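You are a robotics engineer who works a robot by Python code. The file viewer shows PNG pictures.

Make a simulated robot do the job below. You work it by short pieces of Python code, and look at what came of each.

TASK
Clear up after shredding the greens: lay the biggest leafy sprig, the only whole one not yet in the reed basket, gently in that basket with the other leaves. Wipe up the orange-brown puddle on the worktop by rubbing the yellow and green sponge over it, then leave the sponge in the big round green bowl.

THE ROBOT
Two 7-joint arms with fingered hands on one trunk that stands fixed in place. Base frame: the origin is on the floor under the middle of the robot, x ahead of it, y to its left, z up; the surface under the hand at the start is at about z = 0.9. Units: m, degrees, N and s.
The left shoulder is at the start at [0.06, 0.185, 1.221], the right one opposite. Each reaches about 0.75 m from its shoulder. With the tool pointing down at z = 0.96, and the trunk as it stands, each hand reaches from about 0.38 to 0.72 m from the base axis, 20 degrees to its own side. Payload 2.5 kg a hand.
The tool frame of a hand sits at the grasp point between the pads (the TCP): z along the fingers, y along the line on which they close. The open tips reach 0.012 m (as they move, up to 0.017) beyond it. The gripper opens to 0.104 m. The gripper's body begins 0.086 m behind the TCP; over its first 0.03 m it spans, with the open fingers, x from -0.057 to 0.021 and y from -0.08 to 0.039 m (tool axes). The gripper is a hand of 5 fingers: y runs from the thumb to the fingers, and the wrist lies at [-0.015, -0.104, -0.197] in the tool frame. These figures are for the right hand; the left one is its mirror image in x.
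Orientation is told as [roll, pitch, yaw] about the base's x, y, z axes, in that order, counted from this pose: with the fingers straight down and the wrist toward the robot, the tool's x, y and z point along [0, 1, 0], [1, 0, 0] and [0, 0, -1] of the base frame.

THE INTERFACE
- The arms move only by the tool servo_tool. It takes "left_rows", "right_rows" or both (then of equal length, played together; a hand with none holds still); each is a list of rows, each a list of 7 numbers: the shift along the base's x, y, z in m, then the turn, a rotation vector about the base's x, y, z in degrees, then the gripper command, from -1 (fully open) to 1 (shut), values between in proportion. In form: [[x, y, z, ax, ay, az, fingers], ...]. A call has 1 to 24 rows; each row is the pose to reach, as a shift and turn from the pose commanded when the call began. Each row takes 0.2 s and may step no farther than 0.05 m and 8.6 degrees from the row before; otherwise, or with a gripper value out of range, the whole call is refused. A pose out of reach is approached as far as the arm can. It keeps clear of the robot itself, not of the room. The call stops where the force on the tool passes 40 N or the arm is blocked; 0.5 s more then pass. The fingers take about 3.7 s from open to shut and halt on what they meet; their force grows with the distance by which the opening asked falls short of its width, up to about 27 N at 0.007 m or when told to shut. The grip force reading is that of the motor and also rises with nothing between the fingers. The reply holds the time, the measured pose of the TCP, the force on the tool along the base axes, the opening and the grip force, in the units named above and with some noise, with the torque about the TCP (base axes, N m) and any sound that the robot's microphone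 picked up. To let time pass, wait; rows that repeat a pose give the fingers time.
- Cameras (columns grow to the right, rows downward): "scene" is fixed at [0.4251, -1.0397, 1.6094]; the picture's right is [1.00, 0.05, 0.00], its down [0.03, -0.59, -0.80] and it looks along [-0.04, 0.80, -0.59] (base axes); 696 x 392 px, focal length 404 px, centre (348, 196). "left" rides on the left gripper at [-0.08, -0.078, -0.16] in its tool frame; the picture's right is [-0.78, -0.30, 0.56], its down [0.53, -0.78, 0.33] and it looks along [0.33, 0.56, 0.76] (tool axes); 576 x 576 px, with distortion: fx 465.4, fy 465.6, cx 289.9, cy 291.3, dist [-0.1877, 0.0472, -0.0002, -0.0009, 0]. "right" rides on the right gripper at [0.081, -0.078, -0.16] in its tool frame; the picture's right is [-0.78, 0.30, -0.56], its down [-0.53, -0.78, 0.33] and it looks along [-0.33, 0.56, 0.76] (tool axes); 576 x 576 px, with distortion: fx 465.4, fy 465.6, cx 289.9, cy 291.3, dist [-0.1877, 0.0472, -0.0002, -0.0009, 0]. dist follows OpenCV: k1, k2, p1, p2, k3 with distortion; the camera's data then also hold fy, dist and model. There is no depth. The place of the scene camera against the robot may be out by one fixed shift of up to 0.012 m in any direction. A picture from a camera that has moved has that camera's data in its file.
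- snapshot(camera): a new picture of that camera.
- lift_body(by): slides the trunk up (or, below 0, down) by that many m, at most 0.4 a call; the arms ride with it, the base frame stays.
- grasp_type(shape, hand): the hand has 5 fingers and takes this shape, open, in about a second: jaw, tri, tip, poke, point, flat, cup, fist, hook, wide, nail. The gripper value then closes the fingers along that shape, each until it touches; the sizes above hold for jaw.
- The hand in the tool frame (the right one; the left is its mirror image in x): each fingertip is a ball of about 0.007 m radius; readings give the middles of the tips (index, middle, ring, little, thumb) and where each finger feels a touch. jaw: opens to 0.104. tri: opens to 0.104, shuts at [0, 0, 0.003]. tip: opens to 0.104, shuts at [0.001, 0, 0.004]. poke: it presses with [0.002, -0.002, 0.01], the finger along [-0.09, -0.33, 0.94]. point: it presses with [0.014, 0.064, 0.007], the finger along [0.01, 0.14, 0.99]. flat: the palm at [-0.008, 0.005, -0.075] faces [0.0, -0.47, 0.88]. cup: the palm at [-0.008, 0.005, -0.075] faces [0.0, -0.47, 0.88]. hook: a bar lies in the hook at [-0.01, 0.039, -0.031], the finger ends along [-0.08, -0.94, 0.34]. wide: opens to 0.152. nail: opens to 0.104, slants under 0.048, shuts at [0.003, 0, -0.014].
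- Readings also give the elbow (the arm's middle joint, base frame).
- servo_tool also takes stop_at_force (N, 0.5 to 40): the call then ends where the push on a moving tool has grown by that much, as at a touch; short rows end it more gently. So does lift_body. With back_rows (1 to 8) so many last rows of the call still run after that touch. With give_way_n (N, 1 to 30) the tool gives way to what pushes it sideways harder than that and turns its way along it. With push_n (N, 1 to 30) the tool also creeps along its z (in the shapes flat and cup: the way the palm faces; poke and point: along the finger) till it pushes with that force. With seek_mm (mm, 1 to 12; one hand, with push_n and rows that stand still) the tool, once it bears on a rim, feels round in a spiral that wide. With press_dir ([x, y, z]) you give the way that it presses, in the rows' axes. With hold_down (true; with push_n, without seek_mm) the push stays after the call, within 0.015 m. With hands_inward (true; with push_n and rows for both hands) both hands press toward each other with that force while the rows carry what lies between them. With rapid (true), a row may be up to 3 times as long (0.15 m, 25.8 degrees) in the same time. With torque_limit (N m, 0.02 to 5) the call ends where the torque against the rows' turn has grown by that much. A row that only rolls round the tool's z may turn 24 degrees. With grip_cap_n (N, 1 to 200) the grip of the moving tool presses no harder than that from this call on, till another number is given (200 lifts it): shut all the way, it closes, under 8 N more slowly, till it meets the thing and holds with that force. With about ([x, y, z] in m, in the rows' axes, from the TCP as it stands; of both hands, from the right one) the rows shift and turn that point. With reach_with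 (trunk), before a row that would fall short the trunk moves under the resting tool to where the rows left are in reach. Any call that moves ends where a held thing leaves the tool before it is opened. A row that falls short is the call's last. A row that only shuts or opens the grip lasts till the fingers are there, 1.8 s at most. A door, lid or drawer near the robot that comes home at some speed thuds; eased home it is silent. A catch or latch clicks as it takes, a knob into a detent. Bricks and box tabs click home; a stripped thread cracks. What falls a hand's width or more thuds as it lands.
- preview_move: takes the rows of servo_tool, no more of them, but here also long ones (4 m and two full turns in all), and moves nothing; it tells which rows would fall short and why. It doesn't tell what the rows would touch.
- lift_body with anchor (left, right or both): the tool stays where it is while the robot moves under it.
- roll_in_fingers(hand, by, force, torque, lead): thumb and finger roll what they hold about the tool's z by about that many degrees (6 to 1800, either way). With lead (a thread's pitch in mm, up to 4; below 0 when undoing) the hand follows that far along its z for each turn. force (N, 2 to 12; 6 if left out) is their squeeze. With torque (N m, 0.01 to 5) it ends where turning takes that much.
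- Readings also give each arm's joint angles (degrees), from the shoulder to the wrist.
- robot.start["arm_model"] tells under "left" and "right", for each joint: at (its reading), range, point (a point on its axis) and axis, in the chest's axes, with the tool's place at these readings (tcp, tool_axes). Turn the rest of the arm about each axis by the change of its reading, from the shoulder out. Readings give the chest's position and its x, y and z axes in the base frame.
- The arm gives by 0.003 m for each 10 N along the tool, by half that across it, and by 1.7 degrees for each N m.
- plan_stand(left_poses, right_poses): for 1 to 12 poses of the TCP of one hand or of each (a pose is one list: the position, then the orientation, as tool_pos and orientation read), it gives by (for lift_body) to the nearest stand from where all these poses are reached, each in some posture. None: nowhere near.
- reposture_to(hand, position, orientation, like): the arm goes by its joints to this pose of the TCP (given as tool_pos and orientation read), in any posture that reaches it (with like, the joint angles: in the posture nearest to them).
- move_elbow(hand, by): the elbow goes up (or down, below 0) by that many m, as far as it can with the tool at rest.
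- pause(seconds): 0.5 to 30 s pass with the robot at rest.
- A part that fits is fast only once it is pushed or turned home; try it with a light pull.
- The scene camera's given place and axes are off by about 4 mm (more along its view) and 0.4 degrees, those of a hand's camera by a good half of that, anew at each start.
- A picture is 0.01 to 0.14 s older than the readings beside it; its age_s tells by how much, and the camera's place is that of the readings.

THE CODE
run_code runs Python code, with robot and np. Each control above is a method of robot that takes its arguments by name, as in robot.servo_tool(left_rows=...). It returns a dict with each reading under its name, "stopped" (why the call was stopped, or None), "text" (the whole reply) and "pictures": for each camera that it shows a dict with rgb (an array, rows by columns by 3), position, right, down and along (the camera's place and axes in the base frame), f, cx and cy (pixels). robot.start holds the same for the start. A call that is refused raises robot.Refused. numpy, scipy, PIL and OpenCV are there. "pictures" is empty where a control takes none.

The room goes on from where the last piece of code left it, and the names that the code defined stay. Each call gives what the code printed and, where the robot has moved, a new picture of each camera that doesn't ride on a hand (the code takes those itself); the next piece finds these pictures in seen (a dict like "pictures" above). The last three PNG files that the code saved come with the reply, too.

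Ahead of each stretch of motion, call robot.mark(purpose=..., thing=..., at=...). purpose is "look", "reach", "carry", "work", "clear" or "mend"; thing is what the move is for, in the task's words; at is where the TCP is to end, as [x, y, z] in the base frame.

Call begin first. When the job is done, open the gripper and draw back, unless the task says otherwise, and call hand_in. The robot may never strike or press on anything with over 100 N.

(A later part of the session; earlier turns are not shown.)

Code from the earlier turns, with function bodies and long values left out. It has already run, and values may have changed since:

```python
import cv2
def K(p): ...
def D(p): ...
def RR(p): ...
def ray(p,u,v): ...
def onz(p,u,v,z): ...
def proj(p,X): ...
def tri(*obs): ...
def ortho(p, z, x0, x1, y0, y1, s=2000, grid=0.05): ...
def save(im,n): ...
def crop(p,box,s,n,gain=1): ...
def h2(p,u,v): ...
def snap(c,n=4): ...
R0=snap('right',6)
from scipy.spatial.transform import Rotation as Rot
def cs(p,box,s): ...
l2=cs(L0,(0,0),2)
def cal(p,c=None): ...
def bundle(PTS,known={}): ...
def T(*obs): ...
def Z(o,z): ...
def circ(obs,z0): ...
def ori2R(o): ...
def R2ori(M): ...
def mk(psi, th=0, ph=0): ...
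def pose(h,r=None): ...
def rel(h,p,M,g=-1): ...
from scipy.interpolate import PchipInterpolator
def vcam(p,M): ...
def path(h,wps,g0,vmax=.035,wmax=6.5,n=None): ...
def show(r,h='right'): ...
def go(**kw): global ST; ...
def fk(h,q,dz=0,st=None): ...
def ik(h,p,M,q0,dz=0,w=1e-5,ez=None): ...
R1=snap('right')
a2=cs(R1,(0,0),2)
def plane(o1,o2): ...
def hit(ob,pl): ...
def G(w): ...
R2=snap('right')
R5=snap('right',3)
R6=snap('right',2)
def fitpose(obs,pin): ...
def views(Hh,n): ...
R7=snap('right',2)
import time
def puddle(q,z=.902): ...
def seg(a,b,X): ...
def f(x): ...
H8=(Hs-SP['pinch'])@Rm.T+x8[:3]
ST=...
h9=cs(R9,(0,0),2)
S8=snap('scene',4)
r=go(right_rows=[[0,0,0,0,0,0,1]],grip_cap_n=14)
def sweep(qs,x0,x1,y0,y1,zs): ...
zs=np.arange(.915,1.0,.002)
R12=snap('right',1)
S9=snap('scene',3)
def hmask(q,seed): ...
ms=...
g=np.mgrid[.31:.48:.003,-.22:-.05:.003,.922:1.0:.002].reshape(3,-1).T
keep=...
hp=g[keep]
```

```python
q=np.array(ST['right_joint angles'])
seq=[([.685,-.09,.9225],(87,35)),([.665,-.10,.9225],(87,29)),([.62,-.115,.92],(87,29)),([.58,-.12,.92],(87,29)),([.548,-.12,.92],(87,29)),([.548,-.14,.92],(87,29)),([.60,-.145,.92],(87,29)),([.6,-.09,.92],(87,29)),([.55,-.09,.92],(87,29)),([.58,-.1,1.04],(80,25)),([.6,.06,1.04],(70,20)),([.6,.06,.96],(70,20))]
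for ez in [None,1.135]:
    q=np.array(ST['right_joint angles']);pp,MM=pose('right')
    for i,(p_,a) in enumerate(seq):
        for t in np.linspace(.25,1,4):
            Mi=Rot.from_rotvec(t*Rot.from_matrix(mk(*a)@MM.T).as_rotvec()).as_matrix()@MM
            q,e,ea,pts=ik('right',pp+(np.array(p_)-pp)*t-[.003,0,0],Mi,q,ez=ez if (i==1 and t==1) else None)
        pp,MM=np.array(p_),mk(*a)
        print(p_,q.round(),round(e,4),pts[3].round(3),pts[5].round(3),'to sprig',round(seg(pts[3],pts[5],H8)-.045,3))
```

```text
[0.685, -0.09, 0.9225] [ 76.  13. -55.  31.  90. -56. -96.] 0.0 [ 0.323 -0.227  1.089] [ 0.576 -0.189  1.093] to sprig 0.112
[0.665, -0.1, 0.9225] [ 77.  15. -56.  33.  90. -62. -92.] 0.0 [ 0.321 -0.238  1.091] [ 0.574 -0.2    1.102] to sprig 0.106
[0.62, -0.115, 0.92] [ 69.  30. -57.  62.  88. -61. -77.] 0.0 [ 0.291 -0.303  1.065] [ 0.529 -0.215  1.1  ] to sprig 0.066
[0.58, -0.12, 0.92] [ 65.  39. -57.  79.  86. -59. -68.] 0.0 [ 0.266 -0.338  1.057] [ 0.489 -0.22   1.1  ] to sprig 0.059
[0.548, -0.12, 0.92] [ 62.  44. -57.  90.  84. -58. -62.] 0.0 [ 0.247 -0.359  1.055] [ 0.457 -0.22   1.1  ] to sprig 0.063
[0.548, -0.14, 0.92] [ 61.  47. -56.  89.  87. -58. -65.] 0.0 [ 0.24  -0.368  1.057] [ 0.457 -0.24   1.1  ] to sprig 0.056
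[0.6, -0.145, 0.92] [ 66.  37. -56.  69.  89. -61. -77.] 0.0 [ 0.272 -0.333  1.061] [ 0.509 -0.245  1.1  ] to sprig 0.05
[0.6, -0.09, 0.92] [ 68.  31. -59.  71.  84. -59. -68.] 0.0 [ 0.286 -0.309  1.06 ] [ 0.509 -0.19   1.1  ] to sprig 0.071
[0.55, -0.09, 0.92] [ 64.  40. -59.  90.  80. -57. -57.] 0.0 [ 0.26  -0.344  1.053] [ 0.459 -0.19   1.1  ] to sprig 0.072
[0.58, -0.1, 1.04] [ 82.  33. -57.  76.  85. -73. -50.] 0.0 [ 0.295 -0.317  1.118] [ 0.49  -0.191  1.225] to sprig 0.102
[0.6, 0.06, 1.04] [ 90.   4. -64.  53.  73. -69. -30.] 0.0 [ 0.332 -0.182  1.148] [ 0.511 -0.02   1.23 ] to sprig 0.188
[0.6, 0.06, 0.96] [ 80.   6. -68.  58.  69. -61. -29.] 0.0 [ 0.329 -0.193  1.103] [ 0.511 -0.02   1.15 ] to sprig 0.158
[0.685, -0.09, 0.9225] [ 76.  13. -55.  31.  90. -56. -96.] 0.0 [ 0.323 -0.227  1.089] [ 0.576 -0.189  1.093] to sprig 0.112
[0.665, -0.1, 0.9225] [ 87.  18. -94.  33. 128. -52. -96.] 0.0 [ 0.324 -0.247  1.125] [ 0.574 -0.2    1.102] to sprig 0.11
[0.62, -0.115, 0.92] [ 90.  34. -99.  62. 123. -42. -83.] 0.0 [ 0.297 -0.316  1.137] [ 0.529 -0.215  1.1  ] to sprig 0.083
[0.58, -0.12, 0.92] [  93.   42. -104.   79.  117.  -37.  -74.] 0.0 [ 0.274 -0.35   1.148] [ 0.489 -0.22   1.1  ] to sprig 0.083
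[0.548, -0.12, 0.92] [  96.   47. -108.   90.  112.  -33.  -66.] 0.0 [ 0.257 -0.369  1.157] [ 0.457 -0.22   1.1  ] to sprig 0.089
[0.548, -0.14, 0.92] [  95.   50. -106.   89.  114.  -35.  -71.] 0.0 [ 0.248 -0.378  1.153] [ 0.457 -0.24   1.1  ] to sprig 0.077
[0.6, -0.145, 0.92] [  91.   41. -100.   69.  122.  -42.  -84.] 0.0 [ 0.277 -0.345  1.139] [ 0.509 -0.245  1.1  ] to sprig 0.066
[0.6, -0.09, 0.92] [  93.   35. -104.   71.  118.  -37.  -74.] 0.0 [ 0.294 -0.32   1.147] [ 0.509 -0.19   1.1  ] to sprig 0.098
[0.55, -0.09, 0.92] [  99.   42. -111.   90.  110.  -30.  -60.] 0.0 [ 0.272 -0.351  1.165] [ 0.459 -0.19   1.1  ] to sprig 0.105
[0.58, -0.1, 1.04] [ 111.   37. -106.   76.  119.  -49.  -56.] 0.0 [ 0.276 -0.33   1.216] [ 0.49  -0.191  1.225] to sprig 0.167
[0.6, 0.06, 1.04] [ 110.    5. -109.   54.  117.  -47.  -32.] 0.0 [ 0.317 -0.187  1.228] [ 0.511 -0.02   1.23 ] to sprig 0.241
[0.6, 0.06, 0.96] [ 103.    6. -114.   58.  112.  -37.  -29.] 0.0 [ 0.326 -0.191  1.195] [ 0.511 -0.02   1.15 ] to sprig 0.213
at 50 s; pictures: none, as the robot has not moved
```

```python
def track(q,seq,dz=0):
    pp,MM,_=fk('right',q,dz)
    for p_,a in seq:
        for t in np.linspace(.125,1,8):
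            Mi=Rot.from_rotvec(t*Rot.from_matrix(mk(*a)@MM.T).as_rotvec()).as_matrix()@MM
            q,e,ea,pts=ik('right',pp+(np.array(p_)-pp)*t,Mi,q,dz)
        pp,MM=np.array(p_),mk(*a);print(p_,q.round(),pts[3].round(3))
track(np.array([88.7,46.1,-61,132.7,77.9,-90.2,53.9]),[([.379,-.011,1.045],(82,)),([.381,-.008,.968],(82,)),([.388,-.09,1.085],(80,)),([.42,-.445,1.065],(68,))],.08)
rows=[]
N=14
for i in range(1,N+1):
    t=i/N;s=t*t*(3-2*t);u=np.clip((i-3)/8,0,1);u=u*u*(3-2*u)
    pp=np.array([.7061,-.0821,.9241])*(1-s)+np.array([.664,-.105,.9235])*s
    rows.append(rel('right',pp,mk(87,41-12*u),G(.057) if i<=11 else G(.042)))
print(robot.preview_move(right_rows=rows)['text'])
robot.mark(purpose="carry",thing="yellow and green sponge",at=[.664,-.105,.923])
r=go(right_rows=rows);show(r)
time.sleep(.5)
R13=snap('right',1);R13['name']='R';crop(R13,(0,0,576,576),2,'r.png',1.4)
S9=snap('scene',3);S9['name']='S';crop(S9,(390,155,500,235),11,'s.png',1.4)
```

```text
[0.379, -0.011, 1.045] [ 73.  39. -65. 112.  91. -72. -12.] [ 0.276 -0.337  1.165]
[0.381, -0.008, 0.968] [ 64.  39. -70. 111.  82. -64. -17.] [ 0.263 -0.338  1.13 ]
[0.388, -0.09, 1.085] [ 76.  51. -58. 111. 103. -78. -22.] [ 0.24  -0.383  1.186]
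[0.42, -0.445, 1.065] [  77.   68.  -54.   48.  108. -103.  -83.] [ 0.176 -0.427  1.207]
every row is in reach
right fingertips at the last pose, as now bent (base frame): [[0.657, -0.104, 0.914], [0.678, -0.105, 0.925], [0.655, -0.11, 0.991], [0.663, -0.111, 1.001], [0.665, -0.138, 0.92]]
stopped None clock 54.2
  right_tool_pos [0.6638, -0.1033, 0.9219]
  right_orientation [-28.9, 0.0, 87.4]
  right_ft_force [-1.0, 0.2, 1.8]
  right_torque [0.04, -0.02, -0.01]
  right_gripper_width 0.0434
  right_grip_force 3.4
  right_shape tri
  right_fingertips [[0.0092, 0.0305, 0.0059], [-0.0087, 0.0321, 0.0037], [-0.0245, -0.0075, -0.0585], [-0.0355, -0.0082, -0.0638], [-0.0006, -0.0294, 0.003]]
  right_joint angles [76.6, 15.6, -54.7, 33.3, 89.6, -62.5, -92.0]
  right_elbow [0.3205, -0.2427, 1.0896]
  right joints allow a turn about the tool's z of [170.0, 0.0]
  chest position [0.0043, 0.0013, 1.1406]
at 54 s; pictures: scene, r.png, s.png
```

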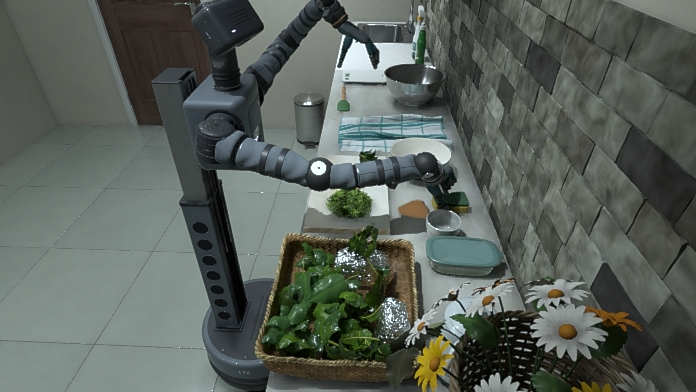

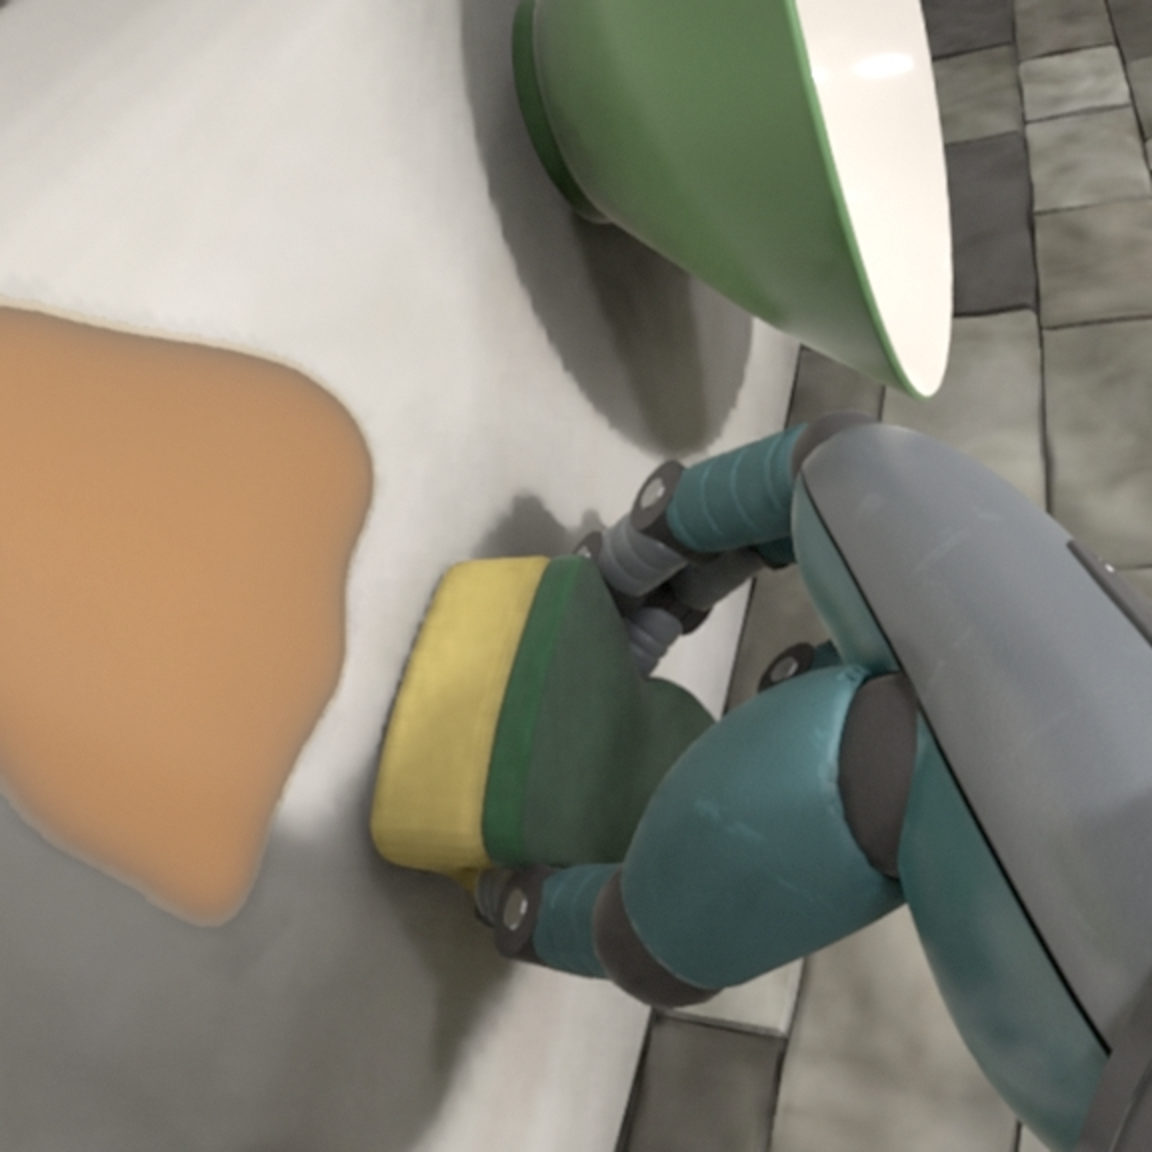

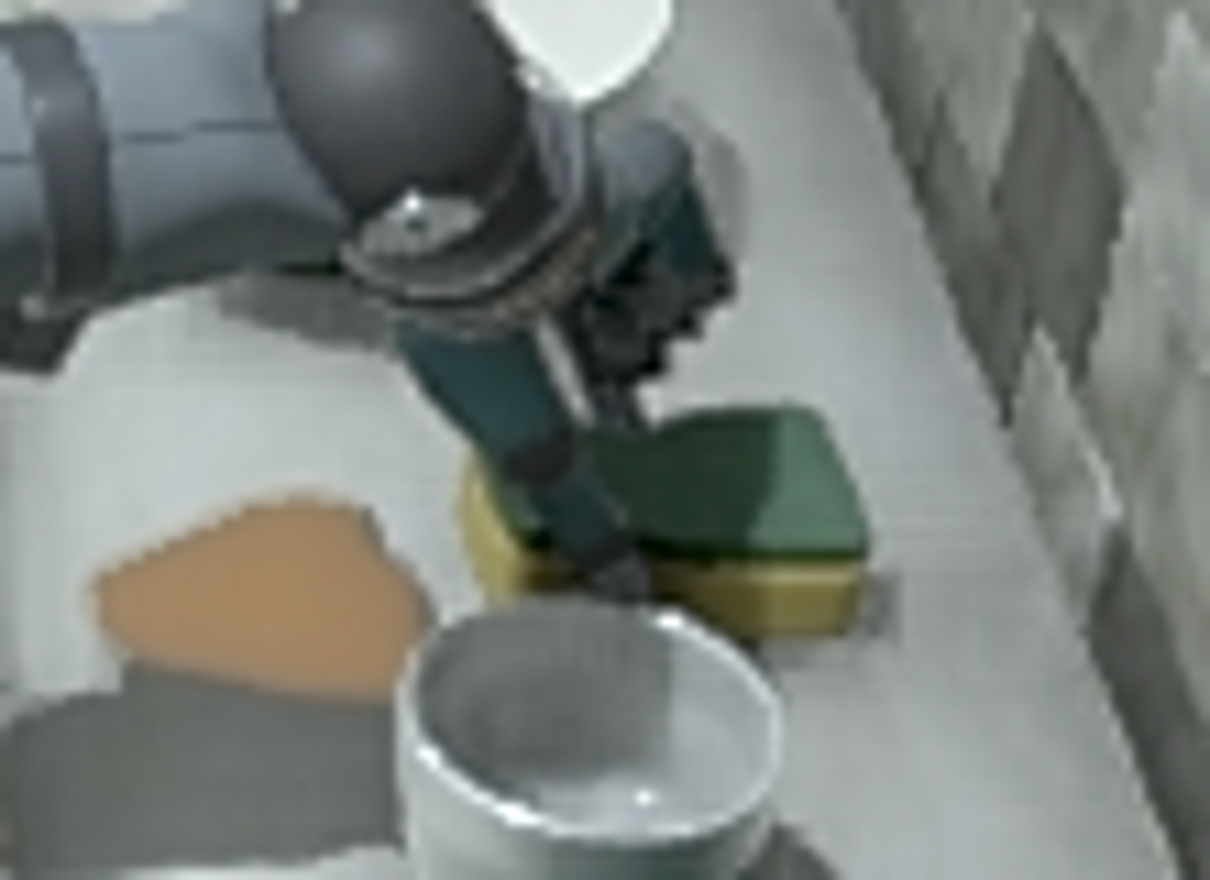

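```python
p,M=pose('right');k2=cs(R13,(0,0),2)
TH=np.array([M.T@(hit(k2(*uv),(p,M[:,0]))-p) for uv in [(480,920),(520,960),(590,975),(660,1005),(720,988),(800,965),(890,905)]]);print(TH)
FI=np.array([M.T@(hit(k2(*uv),(p+M@[.012,0,0],M[:,0]))-p) for uv in [(590,532),(665,462),(800,425),(850,410)]]);print(FI)
print('sponge near corners',Z(k2(445,570),.903)-p,Z(k2(374,845),.903)-p)
s11=cs(S9,(390,155),11);print([Z(s11(*uv),.932)-p for uv in [(815,405),(872,555),(520,550),(475,445)]])
from scipy.interpolate import CubicSpline
def loop(pts,n):
    pts=np.array(pts,float);s=np.r_[0,np.cumsum(np.linalg.norm(np.diff(pts,axis=0),axis=1))]
    v=np.minimum(1,np.minimum(np.arange(1,n+1),np.arange(n,0,-1))/2.6);return PchipInterpolator(s,pts)(np.cumsum(v)/v.sum()*s[-1])
def dcyl(X,c,r_,zt):
    d=np.linalg.norm(X[:,:2]-c,axis=1)-r_;h=np.maximum(0,X[:,2]-zt);return np.hypot(np.maximum(d,0),h).min()
xy=loop([p[:2],(.60,-.096),(.558,-.102),(.548,-.12),(.558,-.137),(.605,-.141),(.638,-.125),(.655,-.112)],22)
rows=[]
for i,a in enumerate(xy):
    t=min(1,(i+1)/5);MM=mk(87,29-2*t,4*t);pp=np.r_[a,p[2]]
    rows.append(rel('right',pp,MM,G(.037)))
    print(a,round(dcyl(TH@MM.T+pp,[.6365,-.236],.045,.96),3),round(dcyl(FI@MM.T+pp,[.6035,.064],.094,.987),3))
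print(robot.preview_move(right_rows=rows)['text'])
```

```text
[[ 0.     -0.037   0.0074]
 [ 0.     -0.0452 -0.0129]
 [ 0.     -0.0477 -0.0353]
 [-0.     -0.052  -0.0541]
 [ 0.     -0.0495 -0.0652]
 [ 0.     -0.0467 -0.0783]
 [-0.     -0.0402 -0.0905]]
[[ 0.012   0.0493 -0.0027]
 [ 0.012   0.0577 -0.0265]
 [ 0.012   0.0413 -0.0695]
 [ 0.012   0.0371 -0.0814]]
sponge near corners [-0.0318  0.0231 -0.0189] [-0.0207 -0.0324 -0.0189]
[array([0.0584, 0.0344, 0.0101]), array([ 0.0608, -0.0308,  0.0101]), array([-0.0279, -0.0335,  0.0101]), array([-0.0338,  0.0114,  0.0101])]
[ 0.659  -0.1021] 0.039 0.019
[ 0.6495 -0.1001] 0.041 0.015
[ 0.6372 -0.0981] 0.045 0.011
[ 0.6249 -0.0969] 0.05 0.009
[ 0.6125 -0.0962] 0.055 0.009
[ 0.6002 -0.096 ] 0.059 0.011
[ 0.587  -0.0965] 0.065 0.015
[ 0.5734 -0.0981] 0.072 0.022
[ 0.5618 -0.1006] 0.077 0.03
[ 0.5534 -0.1063] 0.079 0.039
[ 0.5481 -0.119 ] 0.074 0.052
[ 0.5523 -0.1316] 0.062 0.061
[ 0.5608 -0.1377] 0.052 0.063
[ 0.5721 -0.1393] 0.042 0.061
[ 0.5855 -0.1404] 0.032 0.058
[ 0.5991 -0.1409] 0.022 0.056
[ 0.6111 -0.1402] 0.016 0.053
[ 0.6225 -0.1351] 0.015 0.048
[ 0.6335 -0.1279] 0.018 0.041
[ 0.6438 -0.1211] 0.02 0.035
[ 0.6514 -0.1152] 0.024 0.031
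[ 0.655 -0.112] 0.026 0.029
every row is in reach
right fingertips at the last pose, as now bent (base frame): [[0.652, -0.082, 0.916], [0.667, -0.082, 0.925], [0.651, -0.124, 0.984], [0.658, -0.127, 0.994], [0.656, -0.142, 0.918]]
at 54 s; pictures: scene
```

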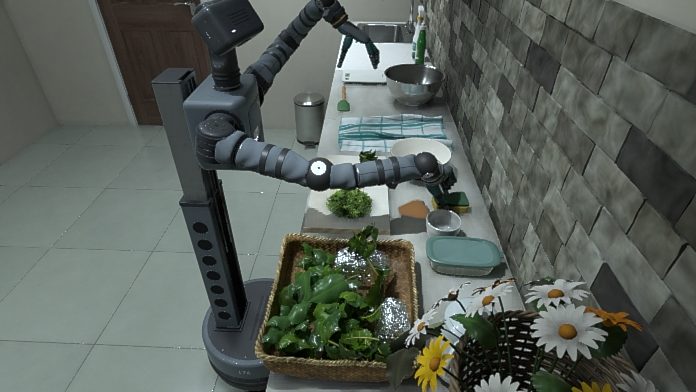

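```python
robot.mark(purpose="work",thing="orange-brown puddle",at=[.655,-.112,.92])
r=go(right_rows=rows,push_n=3,press_dir=[0,0,-1]);show(r);print(r['text'][:300])
R14=snap('right',2);R14['name']='R';crop(R14,(0,0,576,576),2,'r.png',1.2)
S9=snap('scene',3);S9['name']='S';crop(S9,(380,155,500,245),10,'s.png',1.2)
```

```text
stopped None clock 59.1
  right_tool_pos [0.6541, -0.1138, 0.9201]
  right_orientation [-26.7, -4.2, 86.6]
  right_ft_force [-2.2, -0.9, 2.7]
  right_torque [-0.02, -0.02, -0.01]
  right_gripper_width 0.0378
  right_grip_force 2.1
  right_shape tri
  right_fingertips [[0.0095, 0.0268, 0.0034], [-0.0081, 0.0276, 0.004], [-0.0246, -0.0061, -0.0613], [-0.0364, -0.0073, -0.0674], [-0.0007, -0.0257, 0.003]]
  right_joint angles [74.1, 18.3, -50.3, 35.5, 90.7, -64.6, -91.9]
  right_elbow [0.3152, -0.257, 1.082]
  right joints allow a turn about the tool's z of [180.0, 0.0]
  chest position [0.003, 0.001, 1.1409]
clock: 59.1
left_tool_pos: [0.3997, 0.2819, 1.182]
left_orientation: [-0.1, 0.1, 0.1]
left_ft_force: [-0.2, -0.4, 0.3]
left_torque: [-0.03, -0.01, 0.01]
left_gripper_width: 0.1037
left_grip_force: 0.1
left_shape: jaw
left_fingertips: [[-0.0058, 0.0583, 0.003], [0.0113, 0.0588, 0.0044], [0.0275, 0.05
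at 59 s; pictures: scene, r.png, s.png
```

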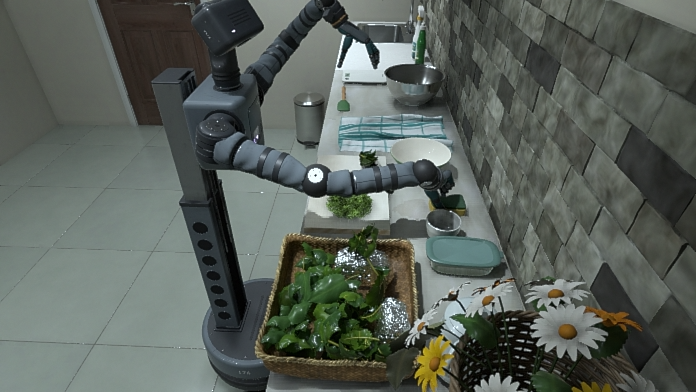

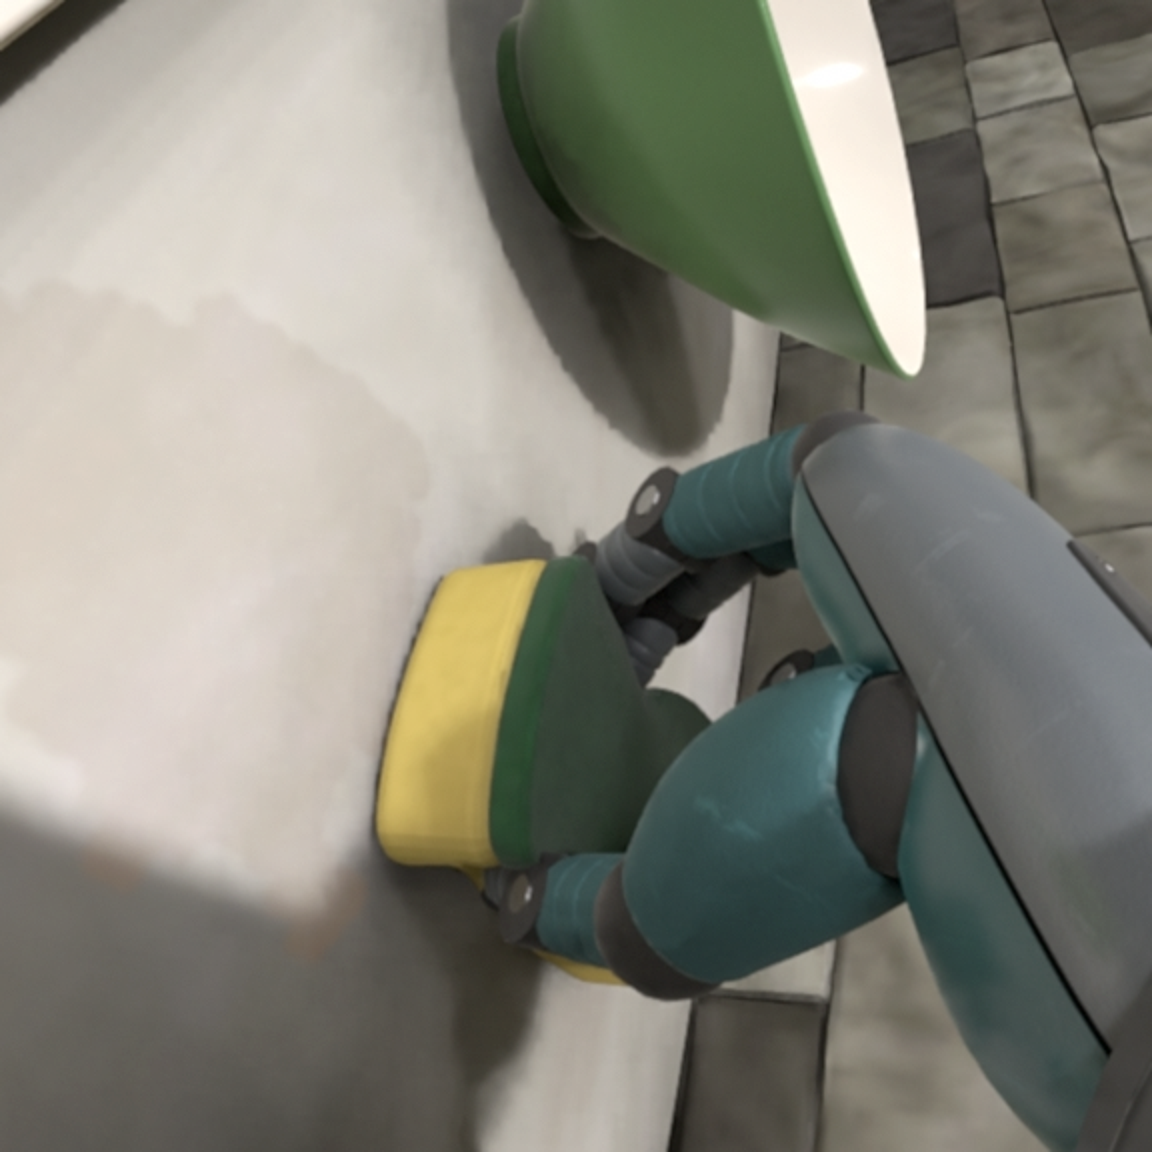

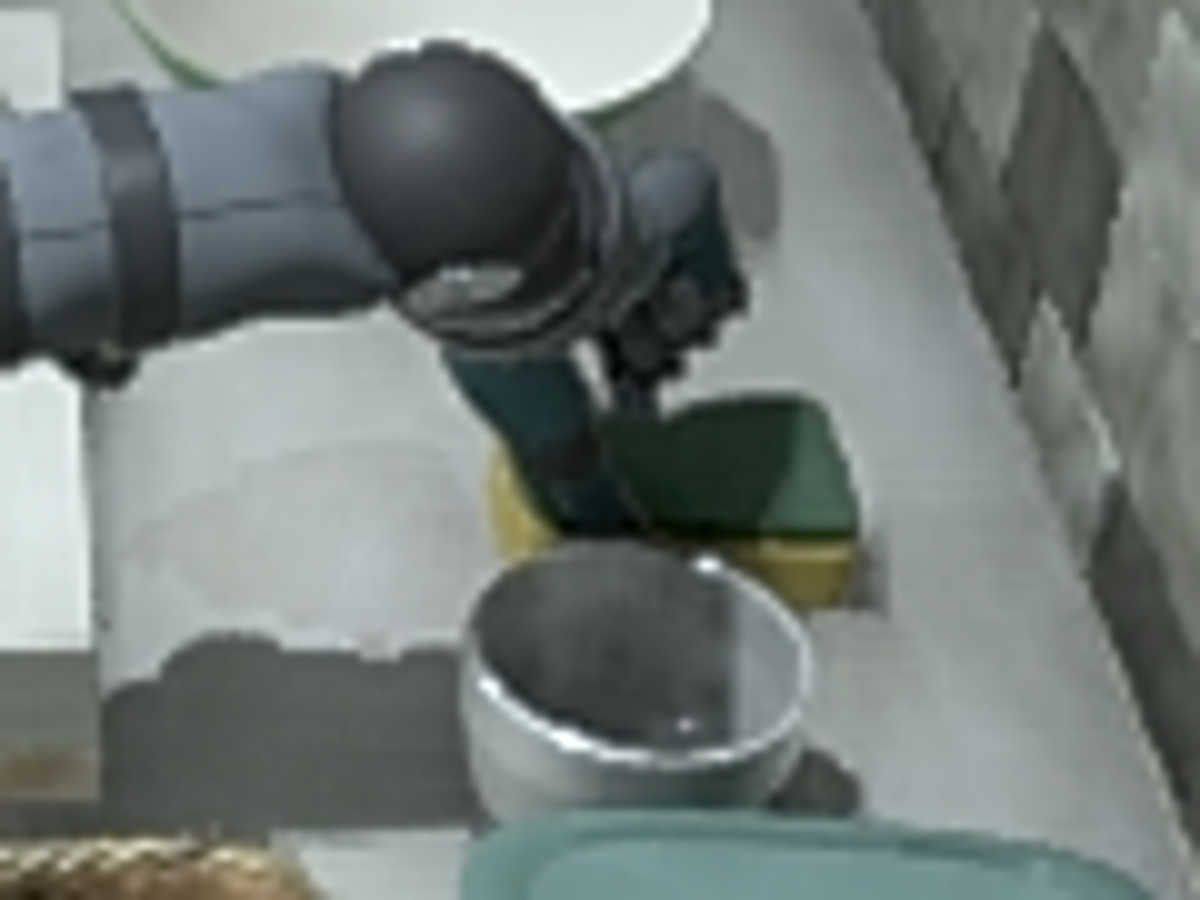

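```python
m2=cs(R14,(0,0),2)
for uv in [(115,865),(310,940),(345,895),(60,280),(220,295),(425,470)]: print(Z(m2(*uv),.903))
def stain(q):
    im=ortho(cal(q),.903,.49,.70,-.22,-.03,2600,0).astype(np.float32)
    d=cv2.GaussianBlur((im[...,0]-im[...,1])/(im.sum(2)/3+1),(0,0),1.5);d-=np.median(d[im.sum(2)>30])
    return np.vstack([ortho(cal(q),.903,.49,.70,-.22,-.03,2600,.02),np.repeat(np.clip(100+d*2000,0,255).astype(np.uint8)[...,None],3,2)])
S9=snap('scene',8);S9['name']='S'
save(np.hstack([stain(R14),stain(S9)]),'o.png')
```

```text
[ 0.579  -0.1684  0.903 ]
[ 0.6189 -0.1654  0.903 ]
[ 0.6235 -0.1558  0.903 ]
[ 0.5291 -0.1046  0.903 ]
[ 0.5499 -0.0838  0.903 ]
[ 0.6055 -0.0736  0.903 ]
at 59 s; pictures: o.png
```

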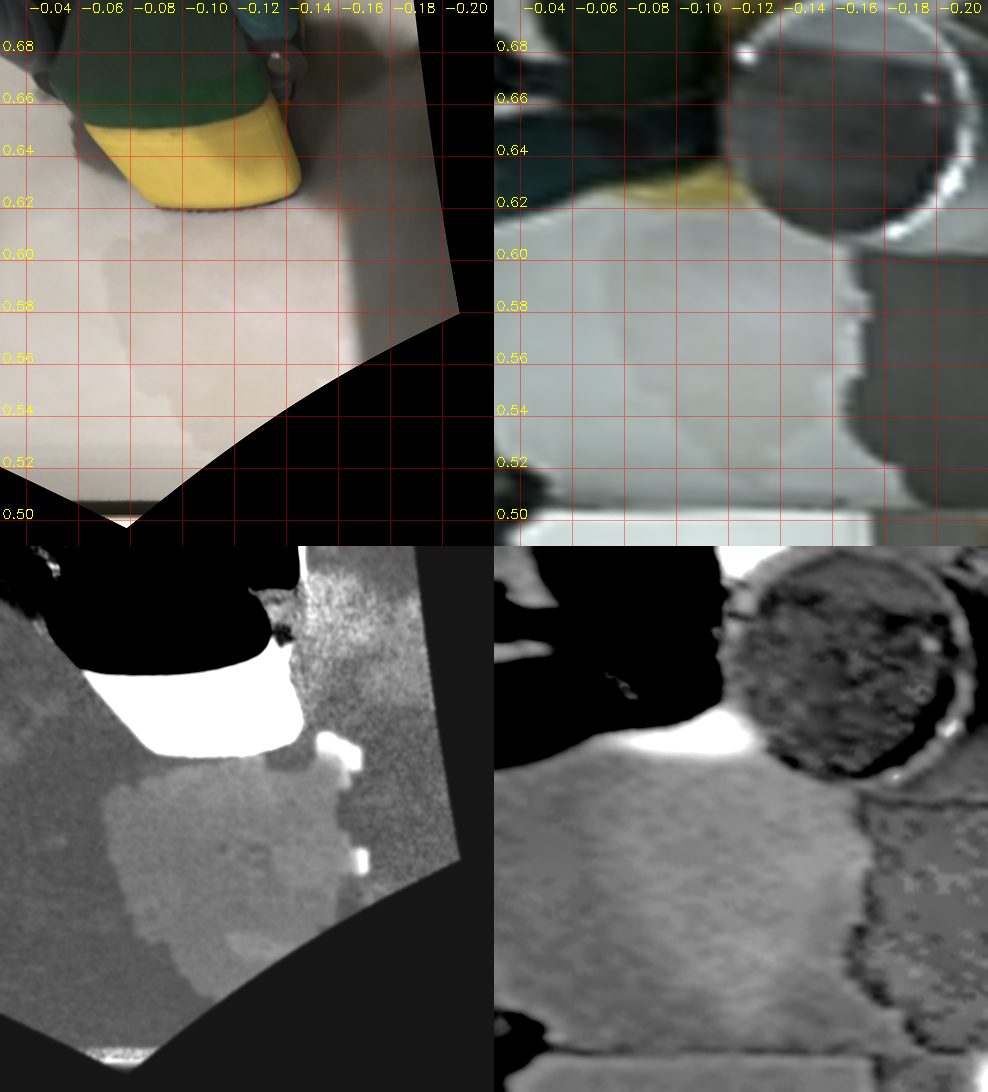

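```python
p,M=pose('right')
xy=loop([p[:2],(.605,-.099),(.56,-.102),(.548,-.125),(.552,-.150),(.583,-.151),(.556,-.149),(.586,-.148),(.615,-.135),(.655,-.112)],24)
rows=[]
for i,a in enumerate(xy):
    MM=mk(88,27,4);pp=np.r_[a,p[2]];rows.append(rel('right',pp,MM,G(.037)))
print(min(dcyl(TH@MM.T+np.r_[a,p[2]],[.6365,-.236],.045,.96) for a in xy),xy.round(3).tolist())
track(np.array(ST['right_joint angles']),[([.548,-.125,.92],(88,27,4)),([.552,-.15,.92],(88,27,4))])
print(robot.preview_move(right_rows=rows)['text'].split('\n')[0])
```

```text
0.01747218081319627 [[0.649, -0.111], [0.639, -0.107], [0.625, -0.102], [0.612, -0.099], [0.598, -0.099], [0.582, -0.1], [0.568, -0.101], [0.557, -0.103], [0.55, -0.117], [0.548, -0.132], [0.551, -0.148], [0.56, -0.151], [0.579, -0.151], [0.579, -0.151], [0.56, -0.149], [0.559, -0.149], [0.576, -0.148], [0.591, -0.147], [0.604, -0.141], [0.617, -0.134], [0.629, -0.128], [0.641, -0.121], [0.65, -0.115], [0.655, -0.112]]
[0.548, -0.125, 0.92] [ 58.  42. -50.  85.  88. -61. -68.] [ 0.245 -0.353  1.042]
[0.552, -0.15, 0.92] [ 58.  44. -48.  82.  91. -63. -73.] [ 0.24  -0.36   1.045]
every row is in reach
at 59 s; pictures: scene
```

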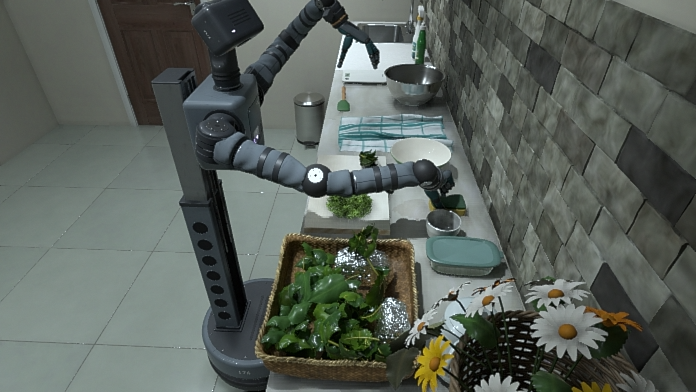

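```python
robot.mark(purpose="work",thing="orange-brown puddle",at=[.655,-.112,.92])
ST=robot.move_elbow(hand='right',by=.025);print(ST['right_elbow'],ST['right_joint angles'],ST['right_tool_pos'],ST['stopped'])
xy=[[.647,-.110],[.632,-.104],[.613,-.099],[.593,-.098],[.573,-.099],[.557,-.104],[.549,-.118],[.547,-.135],[.549,-.150],[.560,-.153],[.574,-.152],[.584,-.151],[.578,-.151],[.564,-.151],[.554,-.150],[.560,-.149],[.574,-.149],[.588,-.147],[.602,-.142],[.616,-.135],[.629,-.128],[.641,-.121],[.650,-.115],[.655,-.112]]
p,M=pose('right')
rows=[rel('right',np.r_[a,p[2]],mk(88,27,4),G(.037)) for a in xy]
if ST['right_joint angles'][2]<-58:
    r=go(right_rows=rows,push_n=3,press_dir=[0,0,-1]);show(r)
R15=snap('right',3);R15['name']='R';crop(R15,(0,0,576,576),2,'r.png',1.2)
S10=snap('scene',6);S10['name']='S'
save(np.hstack([stain(R15),stain(S10)]),'o.png')
```

```text
[0.3142, -0.2655, 1.1085] [80.7, 21.4, -75.8, 35.4, 114.8, -57.2, -93.9] [0.6541, -0.1137, 0.9198] None
stopped None clock 65.7
  right_tool_pos [0.6561, -0.1118, 0.92]
  right_orientation [-27.2, -3.8, 88.1]
  right_ft_force [-1.7, -0.5, 3.0]
  right_torque [-0.06, -0.05, 0.02]
  right_gripper_width 0.0388
  right_grip_force 7.2
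  right_shape tri
  right_fingertips [[0.0093, 0.027, 0.0047], [-0.0074, 0.0295, 0.0032], [-0.0255, -0.0064, -0.0593], [-0.0371, -0.0069, -0.0644], [0.0004, -0.0271, 0.0028]]
  right_joint angles [79.6, 19.8, -70.2, 32.9, 110.4, -59.9, -96.1]
  right_elbow [0.3165, -0.2567, 1.0995]
  right joints allow a turn about the tool's z of [30.0, 0.0]
  chest position [0.0039, 0.0013, 1.1415]
at 66 s; pictures: scene, r.png, o.png
```

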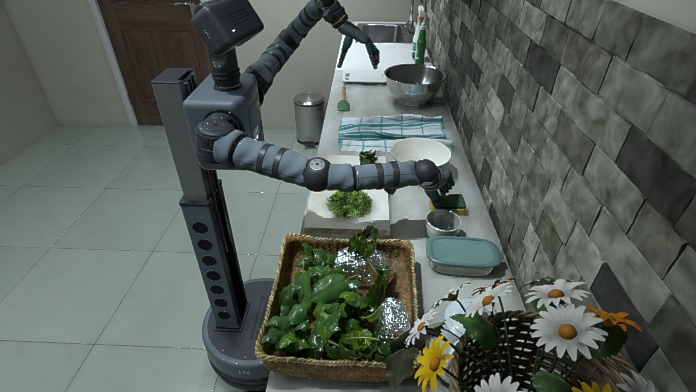

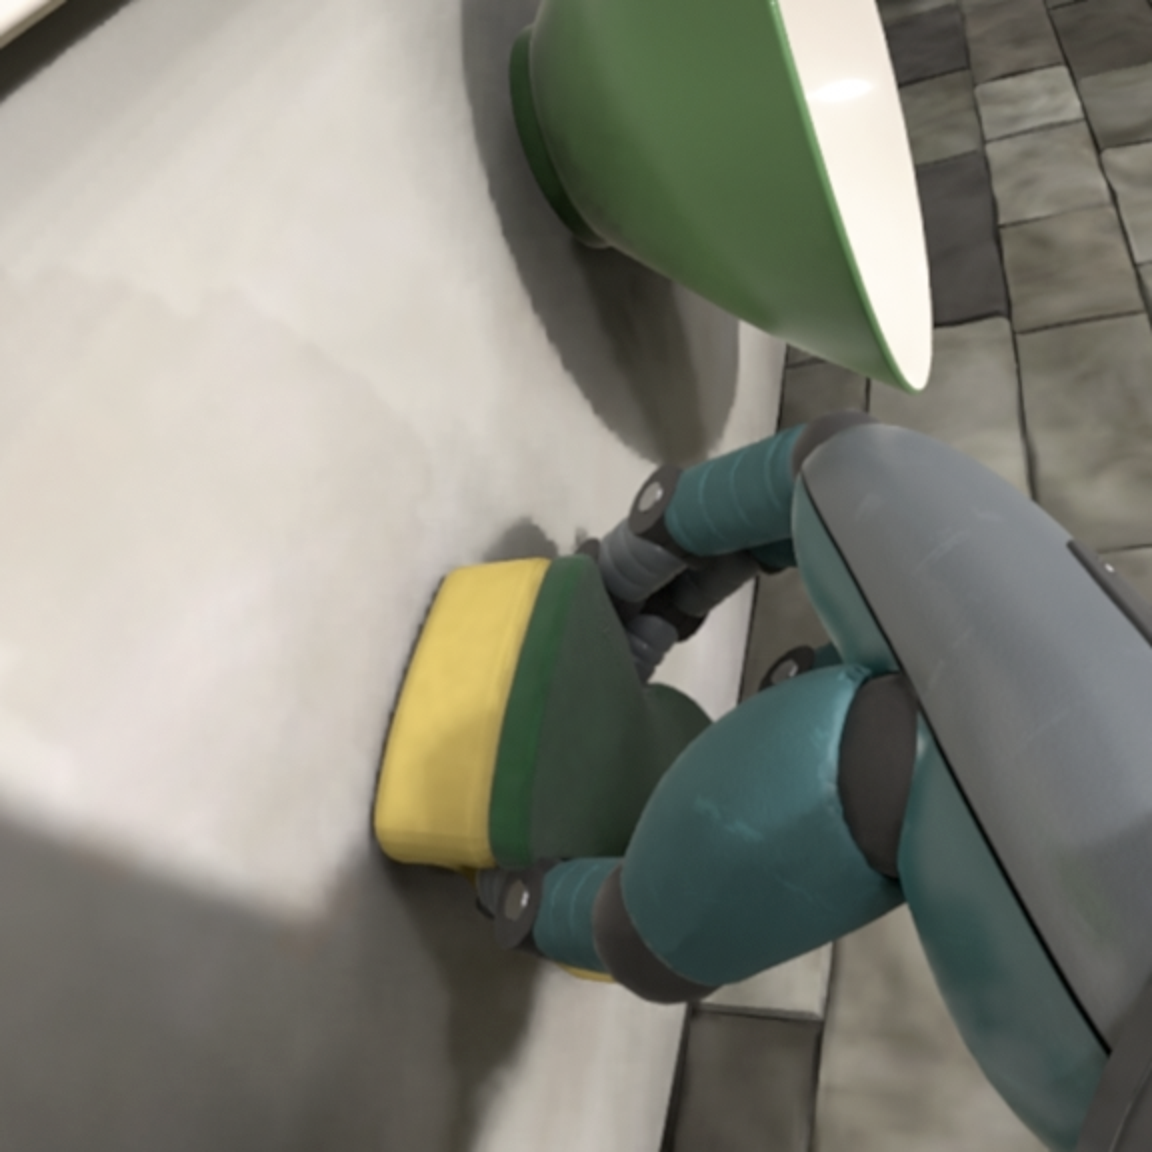

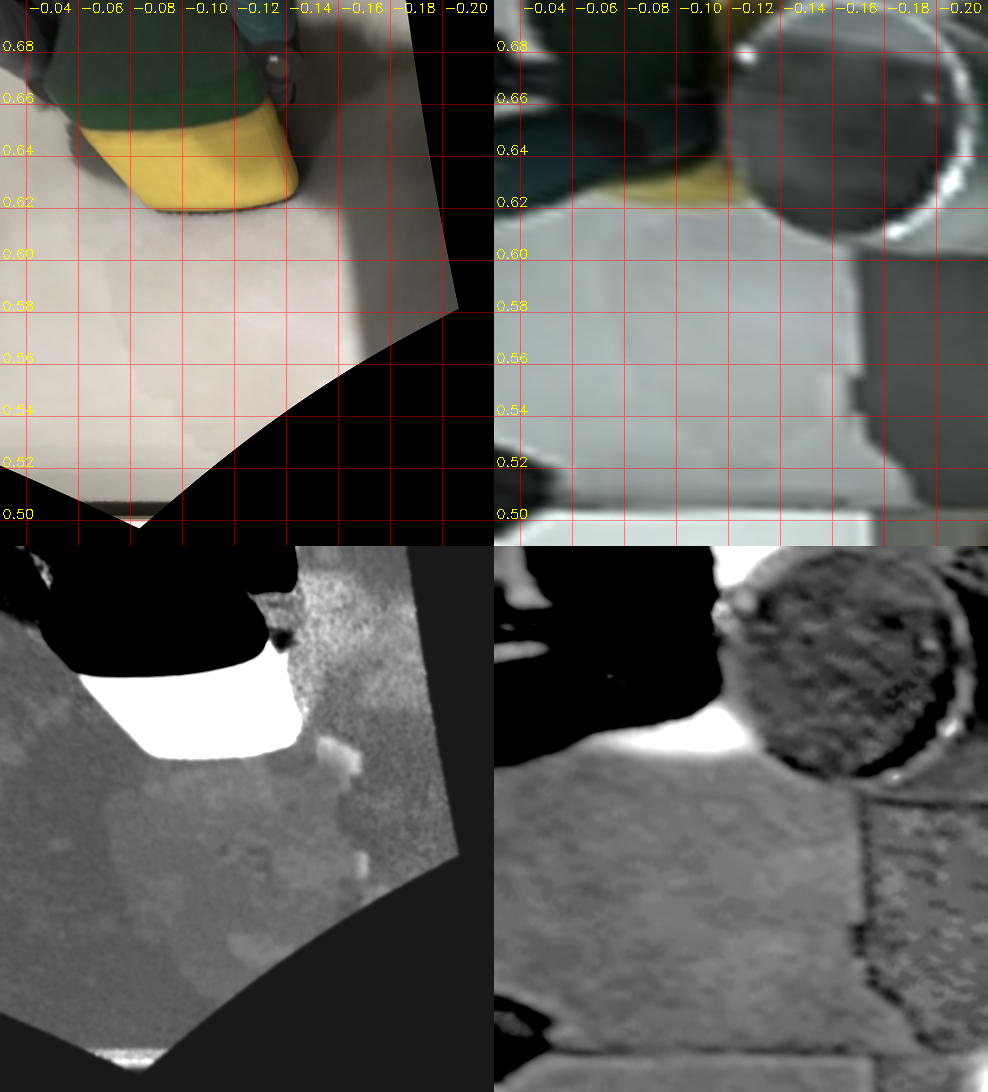

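```python
xy=[[.649,-.116],[.634,-.126],[.616,-.138],[.598,-.148],[.580,-.154],[.562,-.155],[.551,-.155],[.561,-.155],[.577,-.154],[.587,-.153],[.577,-.154],[.561,-.155],[.551,-.155],[.561,-.155],[.577,-.154],[.587,-.152],[.574,-.148],[.556,-.140],[.547,-.123],[.552,-.106],[.569,-.098],[.589,-.098],[.605,-.104],[.612,-.112]]
p,M=pose('right')
rows=[rel('right',np.r_[a,p[2]],mk(88,27,4),G(.037)) for a in xy]
robot.mark(purpose="work",thing="orange-brown puddle",at=[.612,-.112,.92])
r=go(right_rows=rows,push_n=4,press_dir=[0,0,-1]);show(r)
R16=snap('right',3);R16['name']='R';crop(R16,(0,0,576,576),2,'r.png',1.2)
S11=snap('scene',6);S11['name']='S';crop(S11,(380,135,500,245),10,'s.png',1.2)
save(np.hstack([stain(R16),stain(S11)]),'o.png')
print('bowl floor',circ([l2(735,620),l2(828,615),l2(782,568),l2(778,668),a2(565,400),a2(505,343),a2(530,447),h9(260,60),h9(215,148)],.915))
```

```text
stopped None clock 71.0
  right_tool_pos [0.6099, -0.1092, 0.9185]
  right_orientation [-27.1, -4.4, 88.4]
  right_ft_force [-1.4, 0.9, 3.8]
  right_torque [-0.01, 0.0, -0.01]
  right_gripper_width 0.0388
  right_grip_force 5.1
  right_shape tri
  right_fingertips [[0.0093, 0.027, 0.0047], [-0.0086, 0.0303, 0.004], [-0.0249, -0.0061, -0.06], [-0.0373, -0.0073, -0.0658], [-0.0007, -0.0262, 0.003]]
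  right_joint angles [72.6, 33.2, -66.7, 62.0, 101.4, -55.6, -80.1]
  right_elbow [0.2853, -0.317, 1.0824]
  right joints allow a turn about the tool's z of [30.0, -40.0]
  chest position [0.0036, 0.0016, 1.1415]
bowl floor (array([0.6045, 0.0639, 0.9115, 0.0317]), np.float64(0.0020143881436954433))
at 71 s; pictures: scene, r.png, s.png, o.png
```

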